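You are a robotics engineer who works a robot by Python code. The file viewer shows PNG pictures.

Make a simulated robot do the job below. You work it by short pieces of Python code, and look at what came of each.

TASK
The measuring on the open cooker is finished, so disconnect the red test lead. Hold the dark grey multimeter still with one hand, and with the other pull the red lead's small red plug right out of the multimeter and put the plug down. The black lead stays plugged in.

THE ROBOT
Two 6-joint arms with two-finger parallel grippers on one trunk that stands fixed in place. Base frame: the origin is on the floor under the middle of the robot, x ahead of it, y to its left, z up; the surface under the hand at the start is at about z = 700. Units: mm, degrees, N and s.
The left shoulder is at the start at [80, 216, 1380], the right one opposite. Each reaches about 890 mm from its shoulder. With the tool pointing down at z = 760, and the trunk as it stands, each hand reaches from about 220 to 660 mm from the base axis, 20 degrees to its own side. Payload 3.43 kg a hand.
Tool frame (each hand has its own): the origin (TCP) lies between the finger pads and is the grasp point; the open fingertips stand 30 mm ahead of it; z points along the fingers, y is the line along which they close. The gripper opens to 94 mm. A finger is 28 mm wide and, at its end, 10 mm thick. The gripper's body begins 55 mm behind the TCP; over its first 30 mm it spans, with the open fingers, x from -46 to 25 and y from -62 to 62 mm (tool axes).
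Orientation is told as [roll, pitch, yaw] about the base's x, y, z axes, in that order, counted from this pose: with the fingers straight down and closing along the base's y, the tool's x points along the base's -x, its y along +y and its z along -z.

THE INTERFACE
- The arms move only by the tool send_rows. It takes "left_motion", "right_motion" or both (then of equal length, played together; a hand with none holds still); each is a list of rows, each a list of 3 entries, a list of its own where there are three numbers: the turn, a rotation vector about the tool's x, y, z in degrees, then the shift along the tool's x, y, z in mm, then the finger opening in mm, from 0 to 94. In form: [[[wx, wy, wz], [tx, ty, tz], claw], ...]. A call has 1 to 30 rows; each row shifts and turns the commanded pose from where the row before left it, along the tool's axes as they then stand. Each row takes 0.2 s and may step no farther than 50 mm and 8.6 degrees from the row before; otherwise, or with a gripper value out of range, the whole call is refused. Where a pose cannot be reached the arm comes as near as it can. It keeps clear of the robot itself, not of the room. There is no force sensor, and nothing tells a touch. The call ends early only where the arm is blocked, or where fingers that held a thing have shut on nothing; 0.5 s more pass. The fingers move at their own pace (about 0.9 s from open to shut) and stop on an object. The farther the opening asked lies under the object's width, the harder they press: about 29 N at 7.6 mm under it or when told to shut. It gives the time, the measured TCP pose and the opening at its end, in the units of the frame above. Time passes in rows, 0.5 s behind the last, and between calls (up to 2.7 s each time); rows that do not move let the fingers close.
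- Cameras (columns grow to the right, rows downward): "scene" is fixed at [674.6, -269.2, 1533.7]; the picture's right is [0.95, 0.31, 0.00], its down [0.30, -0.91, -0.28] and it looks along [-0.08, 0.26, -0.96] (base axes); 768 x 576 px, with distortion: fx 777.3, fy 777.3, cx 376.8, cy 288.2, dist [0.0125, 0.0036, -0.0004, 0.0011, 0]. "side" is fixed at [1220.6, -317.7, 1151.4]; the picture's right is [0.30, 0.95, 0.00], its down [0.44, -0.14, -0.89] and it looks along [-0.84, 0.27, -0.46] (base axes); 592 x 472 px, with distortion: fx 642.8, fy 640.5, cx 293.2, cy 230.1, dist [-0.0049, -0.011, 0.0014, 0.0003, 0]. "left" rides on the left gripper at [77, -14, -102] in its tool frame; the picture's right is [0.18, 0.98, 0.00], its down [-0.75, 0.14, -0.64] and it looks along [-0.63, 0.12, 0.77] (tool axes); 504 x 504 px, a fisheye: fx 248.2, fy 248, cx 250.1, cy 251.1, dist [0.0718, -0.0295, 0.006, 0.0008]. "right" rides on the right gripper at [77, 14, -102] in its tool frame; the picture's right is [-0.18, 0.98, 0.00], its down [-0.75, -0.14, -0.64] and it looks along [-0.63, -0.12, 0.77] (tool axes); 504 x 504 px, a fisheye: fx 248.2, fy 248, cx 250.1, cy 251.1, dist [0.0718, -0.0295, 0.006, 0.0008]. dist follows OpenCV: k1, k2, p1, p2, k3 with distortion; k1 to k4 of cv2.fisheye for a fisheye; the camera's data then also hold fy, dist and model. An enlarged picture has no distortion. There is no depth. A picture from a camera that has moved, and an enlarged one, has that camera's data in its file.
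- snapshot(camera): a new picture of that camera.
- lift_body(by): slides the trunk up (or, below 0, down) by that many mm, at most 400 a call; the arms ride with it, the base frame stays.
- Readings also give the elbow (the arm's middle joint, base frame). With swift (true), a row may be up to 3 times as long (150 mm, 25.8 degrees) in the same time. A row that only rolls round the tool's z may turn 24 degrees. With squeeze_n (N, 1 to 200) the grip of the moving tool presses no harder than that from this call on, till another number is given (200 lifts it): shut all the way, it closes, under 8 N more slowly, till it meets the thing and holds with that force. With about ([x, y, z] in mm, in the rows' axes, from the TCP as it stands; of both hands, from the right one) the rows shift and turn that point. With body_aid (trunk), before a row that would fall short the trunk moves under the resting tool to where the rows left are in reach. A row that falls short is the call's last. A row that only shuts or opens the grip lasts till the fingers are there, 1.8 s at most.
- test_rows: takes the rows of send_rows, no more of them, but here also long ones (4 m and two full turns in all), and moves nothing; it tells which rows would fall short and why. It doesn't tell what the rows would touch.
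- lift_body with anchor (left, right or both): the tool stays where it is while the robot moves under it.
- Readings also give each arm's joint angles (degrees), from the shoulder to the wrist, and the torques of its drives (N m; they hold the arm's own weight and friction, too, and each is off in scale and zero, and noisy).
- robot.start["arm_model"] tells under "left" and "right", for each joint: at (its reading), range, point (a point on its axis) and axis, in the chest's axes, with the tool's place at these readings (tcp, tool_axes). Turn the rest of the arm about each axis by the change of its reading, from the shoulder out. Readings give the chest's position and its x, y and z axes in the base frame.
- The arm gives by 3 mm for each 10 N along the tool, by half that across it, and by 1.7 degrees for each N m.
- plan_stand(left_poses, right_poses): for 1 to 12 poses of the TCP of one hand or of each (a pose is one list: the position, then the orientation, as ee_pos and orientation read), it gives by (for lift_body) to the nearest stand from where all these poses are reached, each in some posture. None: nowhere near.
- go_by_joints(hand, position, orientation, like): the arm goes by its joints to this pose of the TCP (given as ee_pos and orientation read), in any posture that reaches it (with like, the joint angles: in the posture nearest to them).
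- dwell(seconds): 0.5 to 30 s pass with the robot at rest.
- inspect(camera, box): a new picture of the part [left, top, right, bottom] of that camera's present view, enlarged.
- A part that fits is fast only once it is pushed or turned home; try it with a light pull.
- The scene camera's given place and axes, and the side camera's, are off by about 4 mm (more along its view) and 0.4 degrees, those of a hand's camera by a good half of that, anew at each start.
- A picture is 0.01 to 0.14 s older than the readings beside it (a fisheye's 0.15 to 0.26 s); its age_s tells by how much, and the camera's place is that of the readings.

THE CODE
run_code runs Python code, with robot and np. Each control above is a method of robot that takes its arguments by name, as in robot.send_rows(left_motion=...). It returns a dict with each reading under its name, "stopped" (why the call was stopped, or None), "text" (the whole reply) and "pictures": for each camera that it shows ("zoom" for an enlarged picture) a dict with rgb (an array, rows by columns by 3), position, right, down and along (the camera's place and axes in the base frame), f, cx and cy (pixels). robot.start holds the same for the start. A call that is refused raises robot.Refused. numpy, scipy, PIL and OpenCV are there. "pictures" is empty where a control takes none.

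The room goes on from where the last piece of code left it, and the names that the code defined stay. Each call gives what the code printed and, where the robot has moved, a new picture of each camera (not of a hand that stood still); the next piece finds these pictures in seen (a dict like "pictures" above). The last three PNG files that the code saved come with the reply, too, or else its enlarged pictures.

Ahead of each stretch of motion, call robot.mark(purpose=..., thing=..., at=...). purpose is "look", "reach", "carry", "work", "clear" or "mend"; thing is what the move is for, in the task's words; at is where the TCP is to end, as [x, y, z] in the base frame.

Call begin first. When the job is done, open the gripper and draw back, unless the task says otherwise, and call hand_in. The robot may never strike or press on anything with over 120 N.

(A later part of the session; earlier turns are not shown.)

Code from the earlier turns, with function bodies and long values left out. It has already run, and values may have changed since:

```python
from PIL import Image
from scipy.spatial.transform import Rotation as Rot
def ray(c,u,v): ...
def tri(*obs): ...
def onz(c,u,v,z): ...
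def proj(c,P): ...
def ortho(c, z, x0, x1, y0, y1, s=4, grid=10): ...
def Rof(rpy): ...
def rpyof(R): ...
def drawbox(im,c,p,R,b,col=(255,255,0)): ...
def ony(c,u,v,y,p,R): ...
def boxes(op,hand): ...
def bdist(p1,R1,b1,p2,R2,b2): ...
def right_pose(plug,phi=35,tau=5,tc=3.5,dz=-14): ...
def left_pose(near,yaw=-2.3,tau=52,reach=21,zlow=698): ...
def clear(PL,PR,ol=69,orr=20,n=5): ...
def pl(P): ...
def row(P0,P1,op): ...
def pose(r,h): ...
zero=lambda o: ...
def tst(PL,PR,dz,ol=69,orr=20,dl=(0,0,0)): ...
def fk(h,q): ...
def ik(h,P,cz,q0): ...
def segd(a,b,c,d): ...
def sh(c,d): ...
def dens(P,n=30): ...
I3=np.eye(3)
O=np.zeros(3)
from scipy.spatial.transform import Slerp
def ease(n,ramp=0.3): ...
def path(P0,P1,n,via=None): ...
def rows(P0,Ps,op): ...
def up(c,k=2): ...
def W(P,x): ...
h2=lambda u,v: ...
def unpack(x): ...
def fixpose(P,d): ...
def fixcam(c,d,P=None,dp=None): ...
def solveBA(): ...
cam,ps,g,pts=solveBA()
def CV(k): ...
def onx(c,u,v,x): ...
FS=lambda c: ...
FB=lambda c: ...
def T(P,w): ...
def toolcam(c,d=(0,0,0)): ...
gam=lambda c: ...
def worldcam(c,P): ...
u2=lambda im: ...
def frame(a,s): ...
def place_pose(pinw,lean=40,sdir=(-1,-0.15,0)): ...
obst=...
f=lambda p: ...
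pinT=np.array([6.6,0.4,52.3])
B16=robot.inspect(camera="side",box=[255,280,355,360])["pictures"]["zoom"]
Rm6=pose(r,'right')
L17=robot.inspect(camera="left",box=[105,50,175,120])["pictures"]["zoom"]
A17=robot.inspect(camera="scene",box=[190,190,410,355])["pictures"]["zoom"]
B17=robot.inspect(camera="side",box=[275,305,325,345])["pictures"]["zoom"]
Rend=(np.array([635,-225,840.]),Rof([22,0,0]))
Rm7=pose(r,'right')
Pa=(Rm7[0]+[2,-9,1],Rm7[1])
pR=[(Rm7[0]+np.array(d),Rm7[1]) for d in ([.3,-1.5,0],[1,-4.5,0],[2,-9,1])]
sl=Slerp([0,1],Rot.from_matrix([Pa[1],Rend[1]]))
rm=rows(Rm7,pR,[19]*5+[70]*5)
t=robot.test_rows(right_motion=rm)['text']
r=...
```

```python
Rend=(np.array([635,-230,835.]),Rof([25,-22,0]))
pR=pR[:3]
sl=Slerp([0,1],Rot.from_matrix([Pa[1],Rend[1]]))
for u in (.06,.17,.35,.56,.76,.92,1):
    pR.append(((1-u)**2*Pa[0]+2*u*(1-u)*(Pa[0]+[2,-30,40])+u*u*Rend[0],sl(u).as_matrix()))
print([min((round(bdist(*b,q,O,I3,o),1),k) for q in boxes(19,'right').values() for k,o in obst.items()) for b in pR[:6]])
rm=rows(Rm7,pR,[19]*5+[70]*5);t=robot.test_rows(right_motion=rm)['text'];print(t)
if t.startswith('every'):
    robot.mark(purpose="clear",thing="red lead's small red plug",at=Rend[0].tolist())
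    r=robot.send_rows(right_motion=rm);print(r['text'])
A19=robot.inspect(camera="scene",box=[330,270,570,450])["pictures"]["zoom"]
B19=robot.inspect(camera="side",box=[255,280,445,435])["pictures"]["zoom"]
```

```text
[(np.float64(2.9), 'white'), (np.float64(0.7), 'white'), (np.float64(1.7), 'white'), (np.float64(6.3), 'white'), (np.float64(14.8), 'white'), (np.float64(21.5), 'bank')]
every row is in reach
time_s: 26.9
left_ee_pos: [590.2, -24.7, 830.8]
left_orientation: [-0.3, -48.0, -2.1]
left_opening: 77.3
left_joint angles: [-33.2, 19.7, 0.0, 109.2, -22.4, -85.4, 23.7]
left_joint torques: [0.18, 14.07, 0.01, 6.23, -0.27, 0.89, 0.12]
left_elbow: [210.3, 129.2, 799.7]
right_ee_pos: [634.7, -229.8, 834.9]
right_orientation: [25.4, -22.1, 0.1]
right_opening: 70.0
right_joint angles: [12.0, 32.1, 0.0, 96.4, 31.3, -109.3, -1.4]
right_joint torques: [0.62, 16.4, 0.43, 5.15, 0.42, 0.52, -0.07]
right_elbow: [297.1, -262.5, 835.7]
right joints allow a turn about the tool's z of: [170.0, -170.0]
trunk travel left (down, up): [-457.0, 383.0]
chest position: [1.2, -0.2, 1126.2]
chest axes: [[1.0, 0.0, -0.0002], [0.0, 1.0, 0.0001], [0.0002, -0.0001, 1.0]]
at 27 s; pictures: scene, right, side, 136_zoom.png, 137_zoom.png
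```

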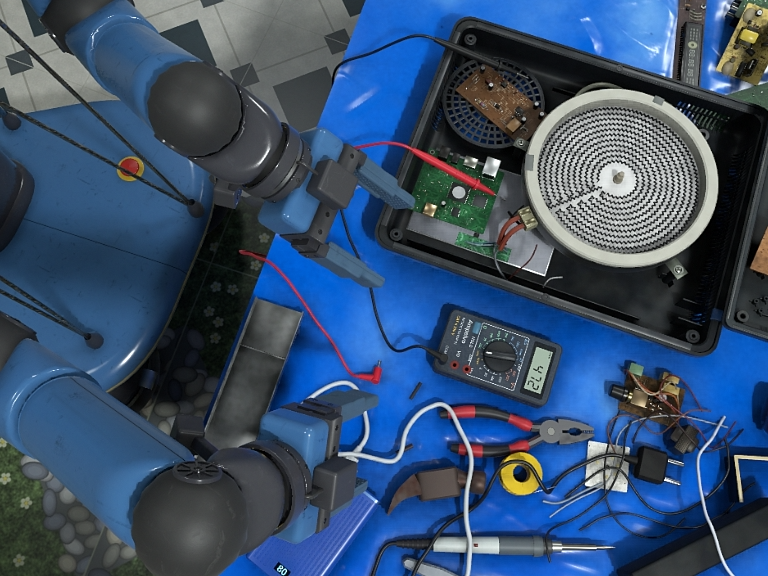

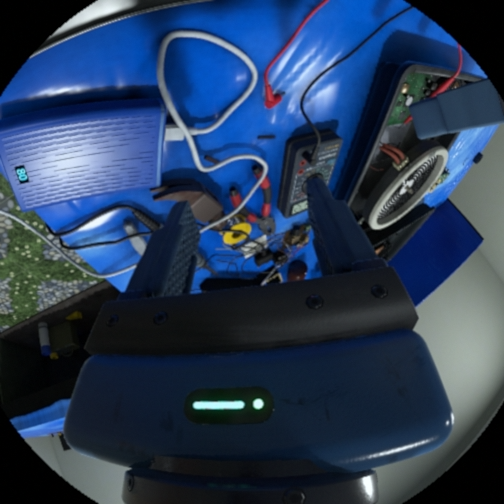

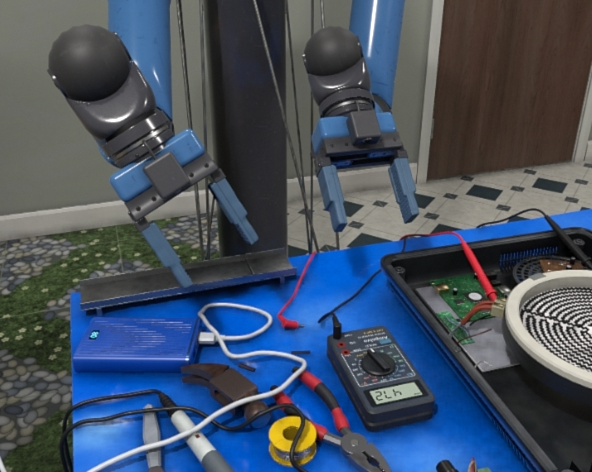

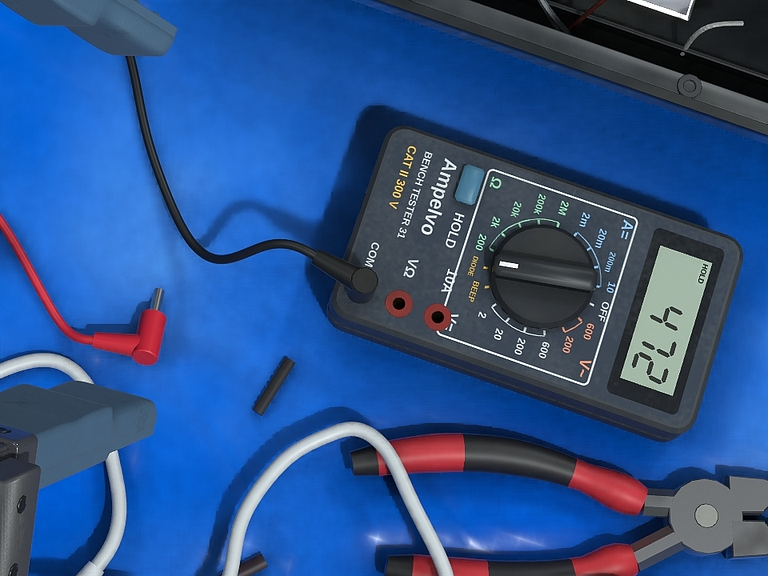

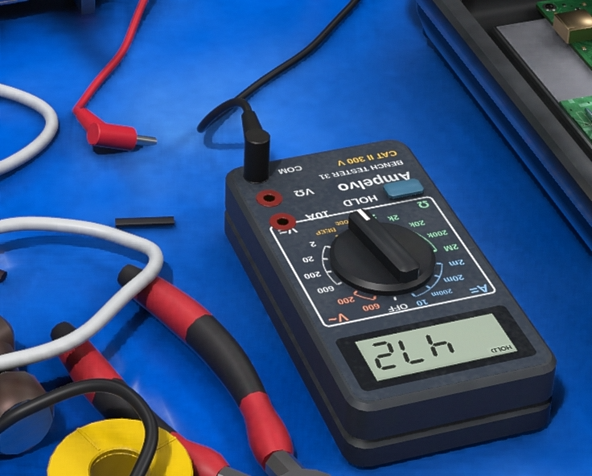

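```python
robot.dwell(seconds=1.5)
A20=robot.inspect(camera="scene",box=[330,270,570,450])["pictures"]["zoom"]
def cen(c):
    a=c['rgb'][280:380,100:190].astype(int);m=(a[...,0]>120)&(a[...,0]>a[...,2]+50);return np.argwhere(m).mean(0).round(2),m.sum()
print(cen(A19),cen(A20))
print('black top',tri((FS(A20),363,279),(FB(B19),258,137)),'was',pts['black'].round(1))
```

```text
(array([59.26, 38.5 ]), np.int64(1816)) (array([59.58, 38.52]), np.int64(1832))
black top (array([ 697.3, -105.3,  742.1]), [0.0, 0.0]) was [ 696.8 -104.4  742.8]
at 28 s; pictures: scene, side, 140_zoom.png
```

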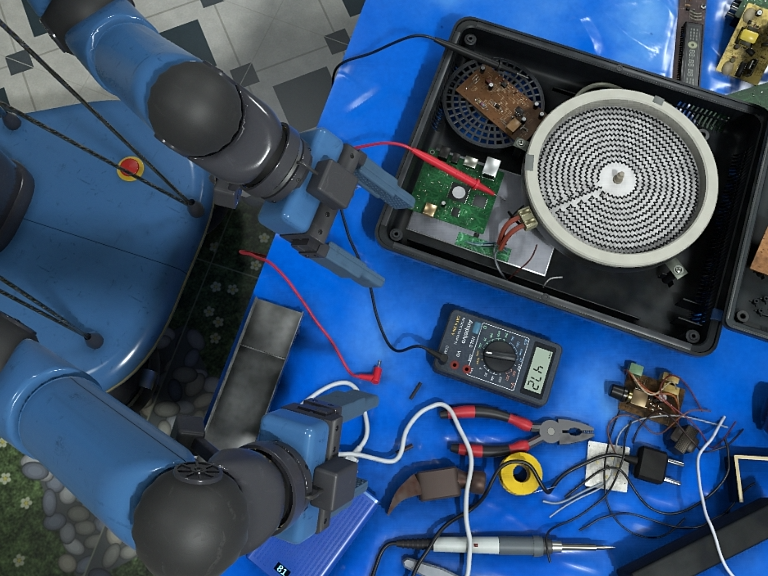

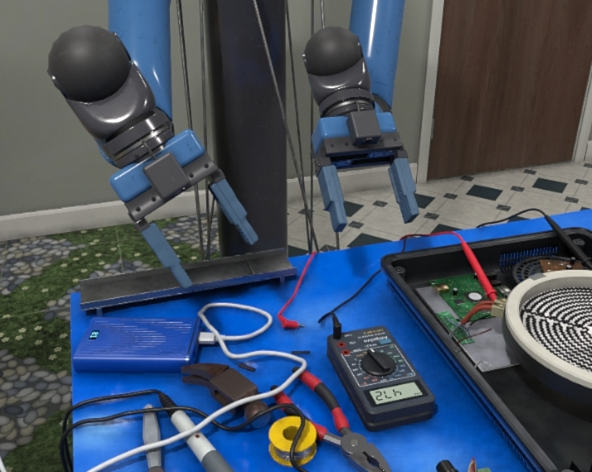

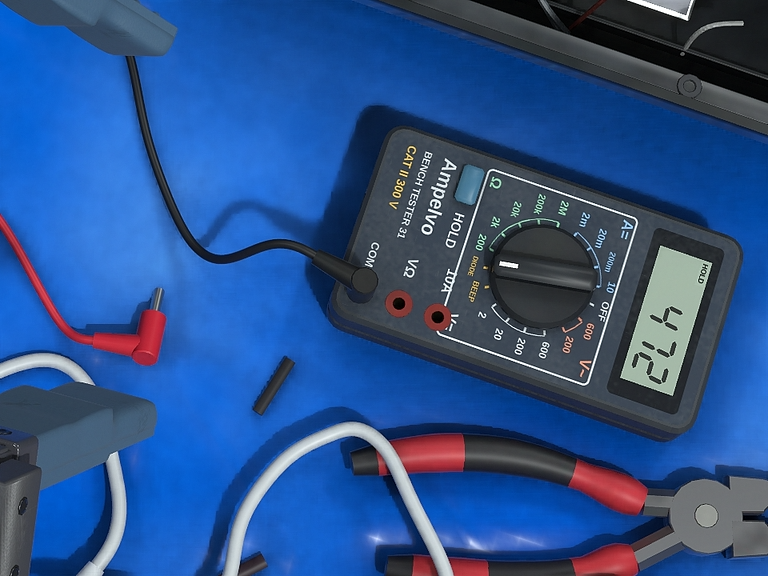

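Request:
hand_in()

```text
Handed in.
```

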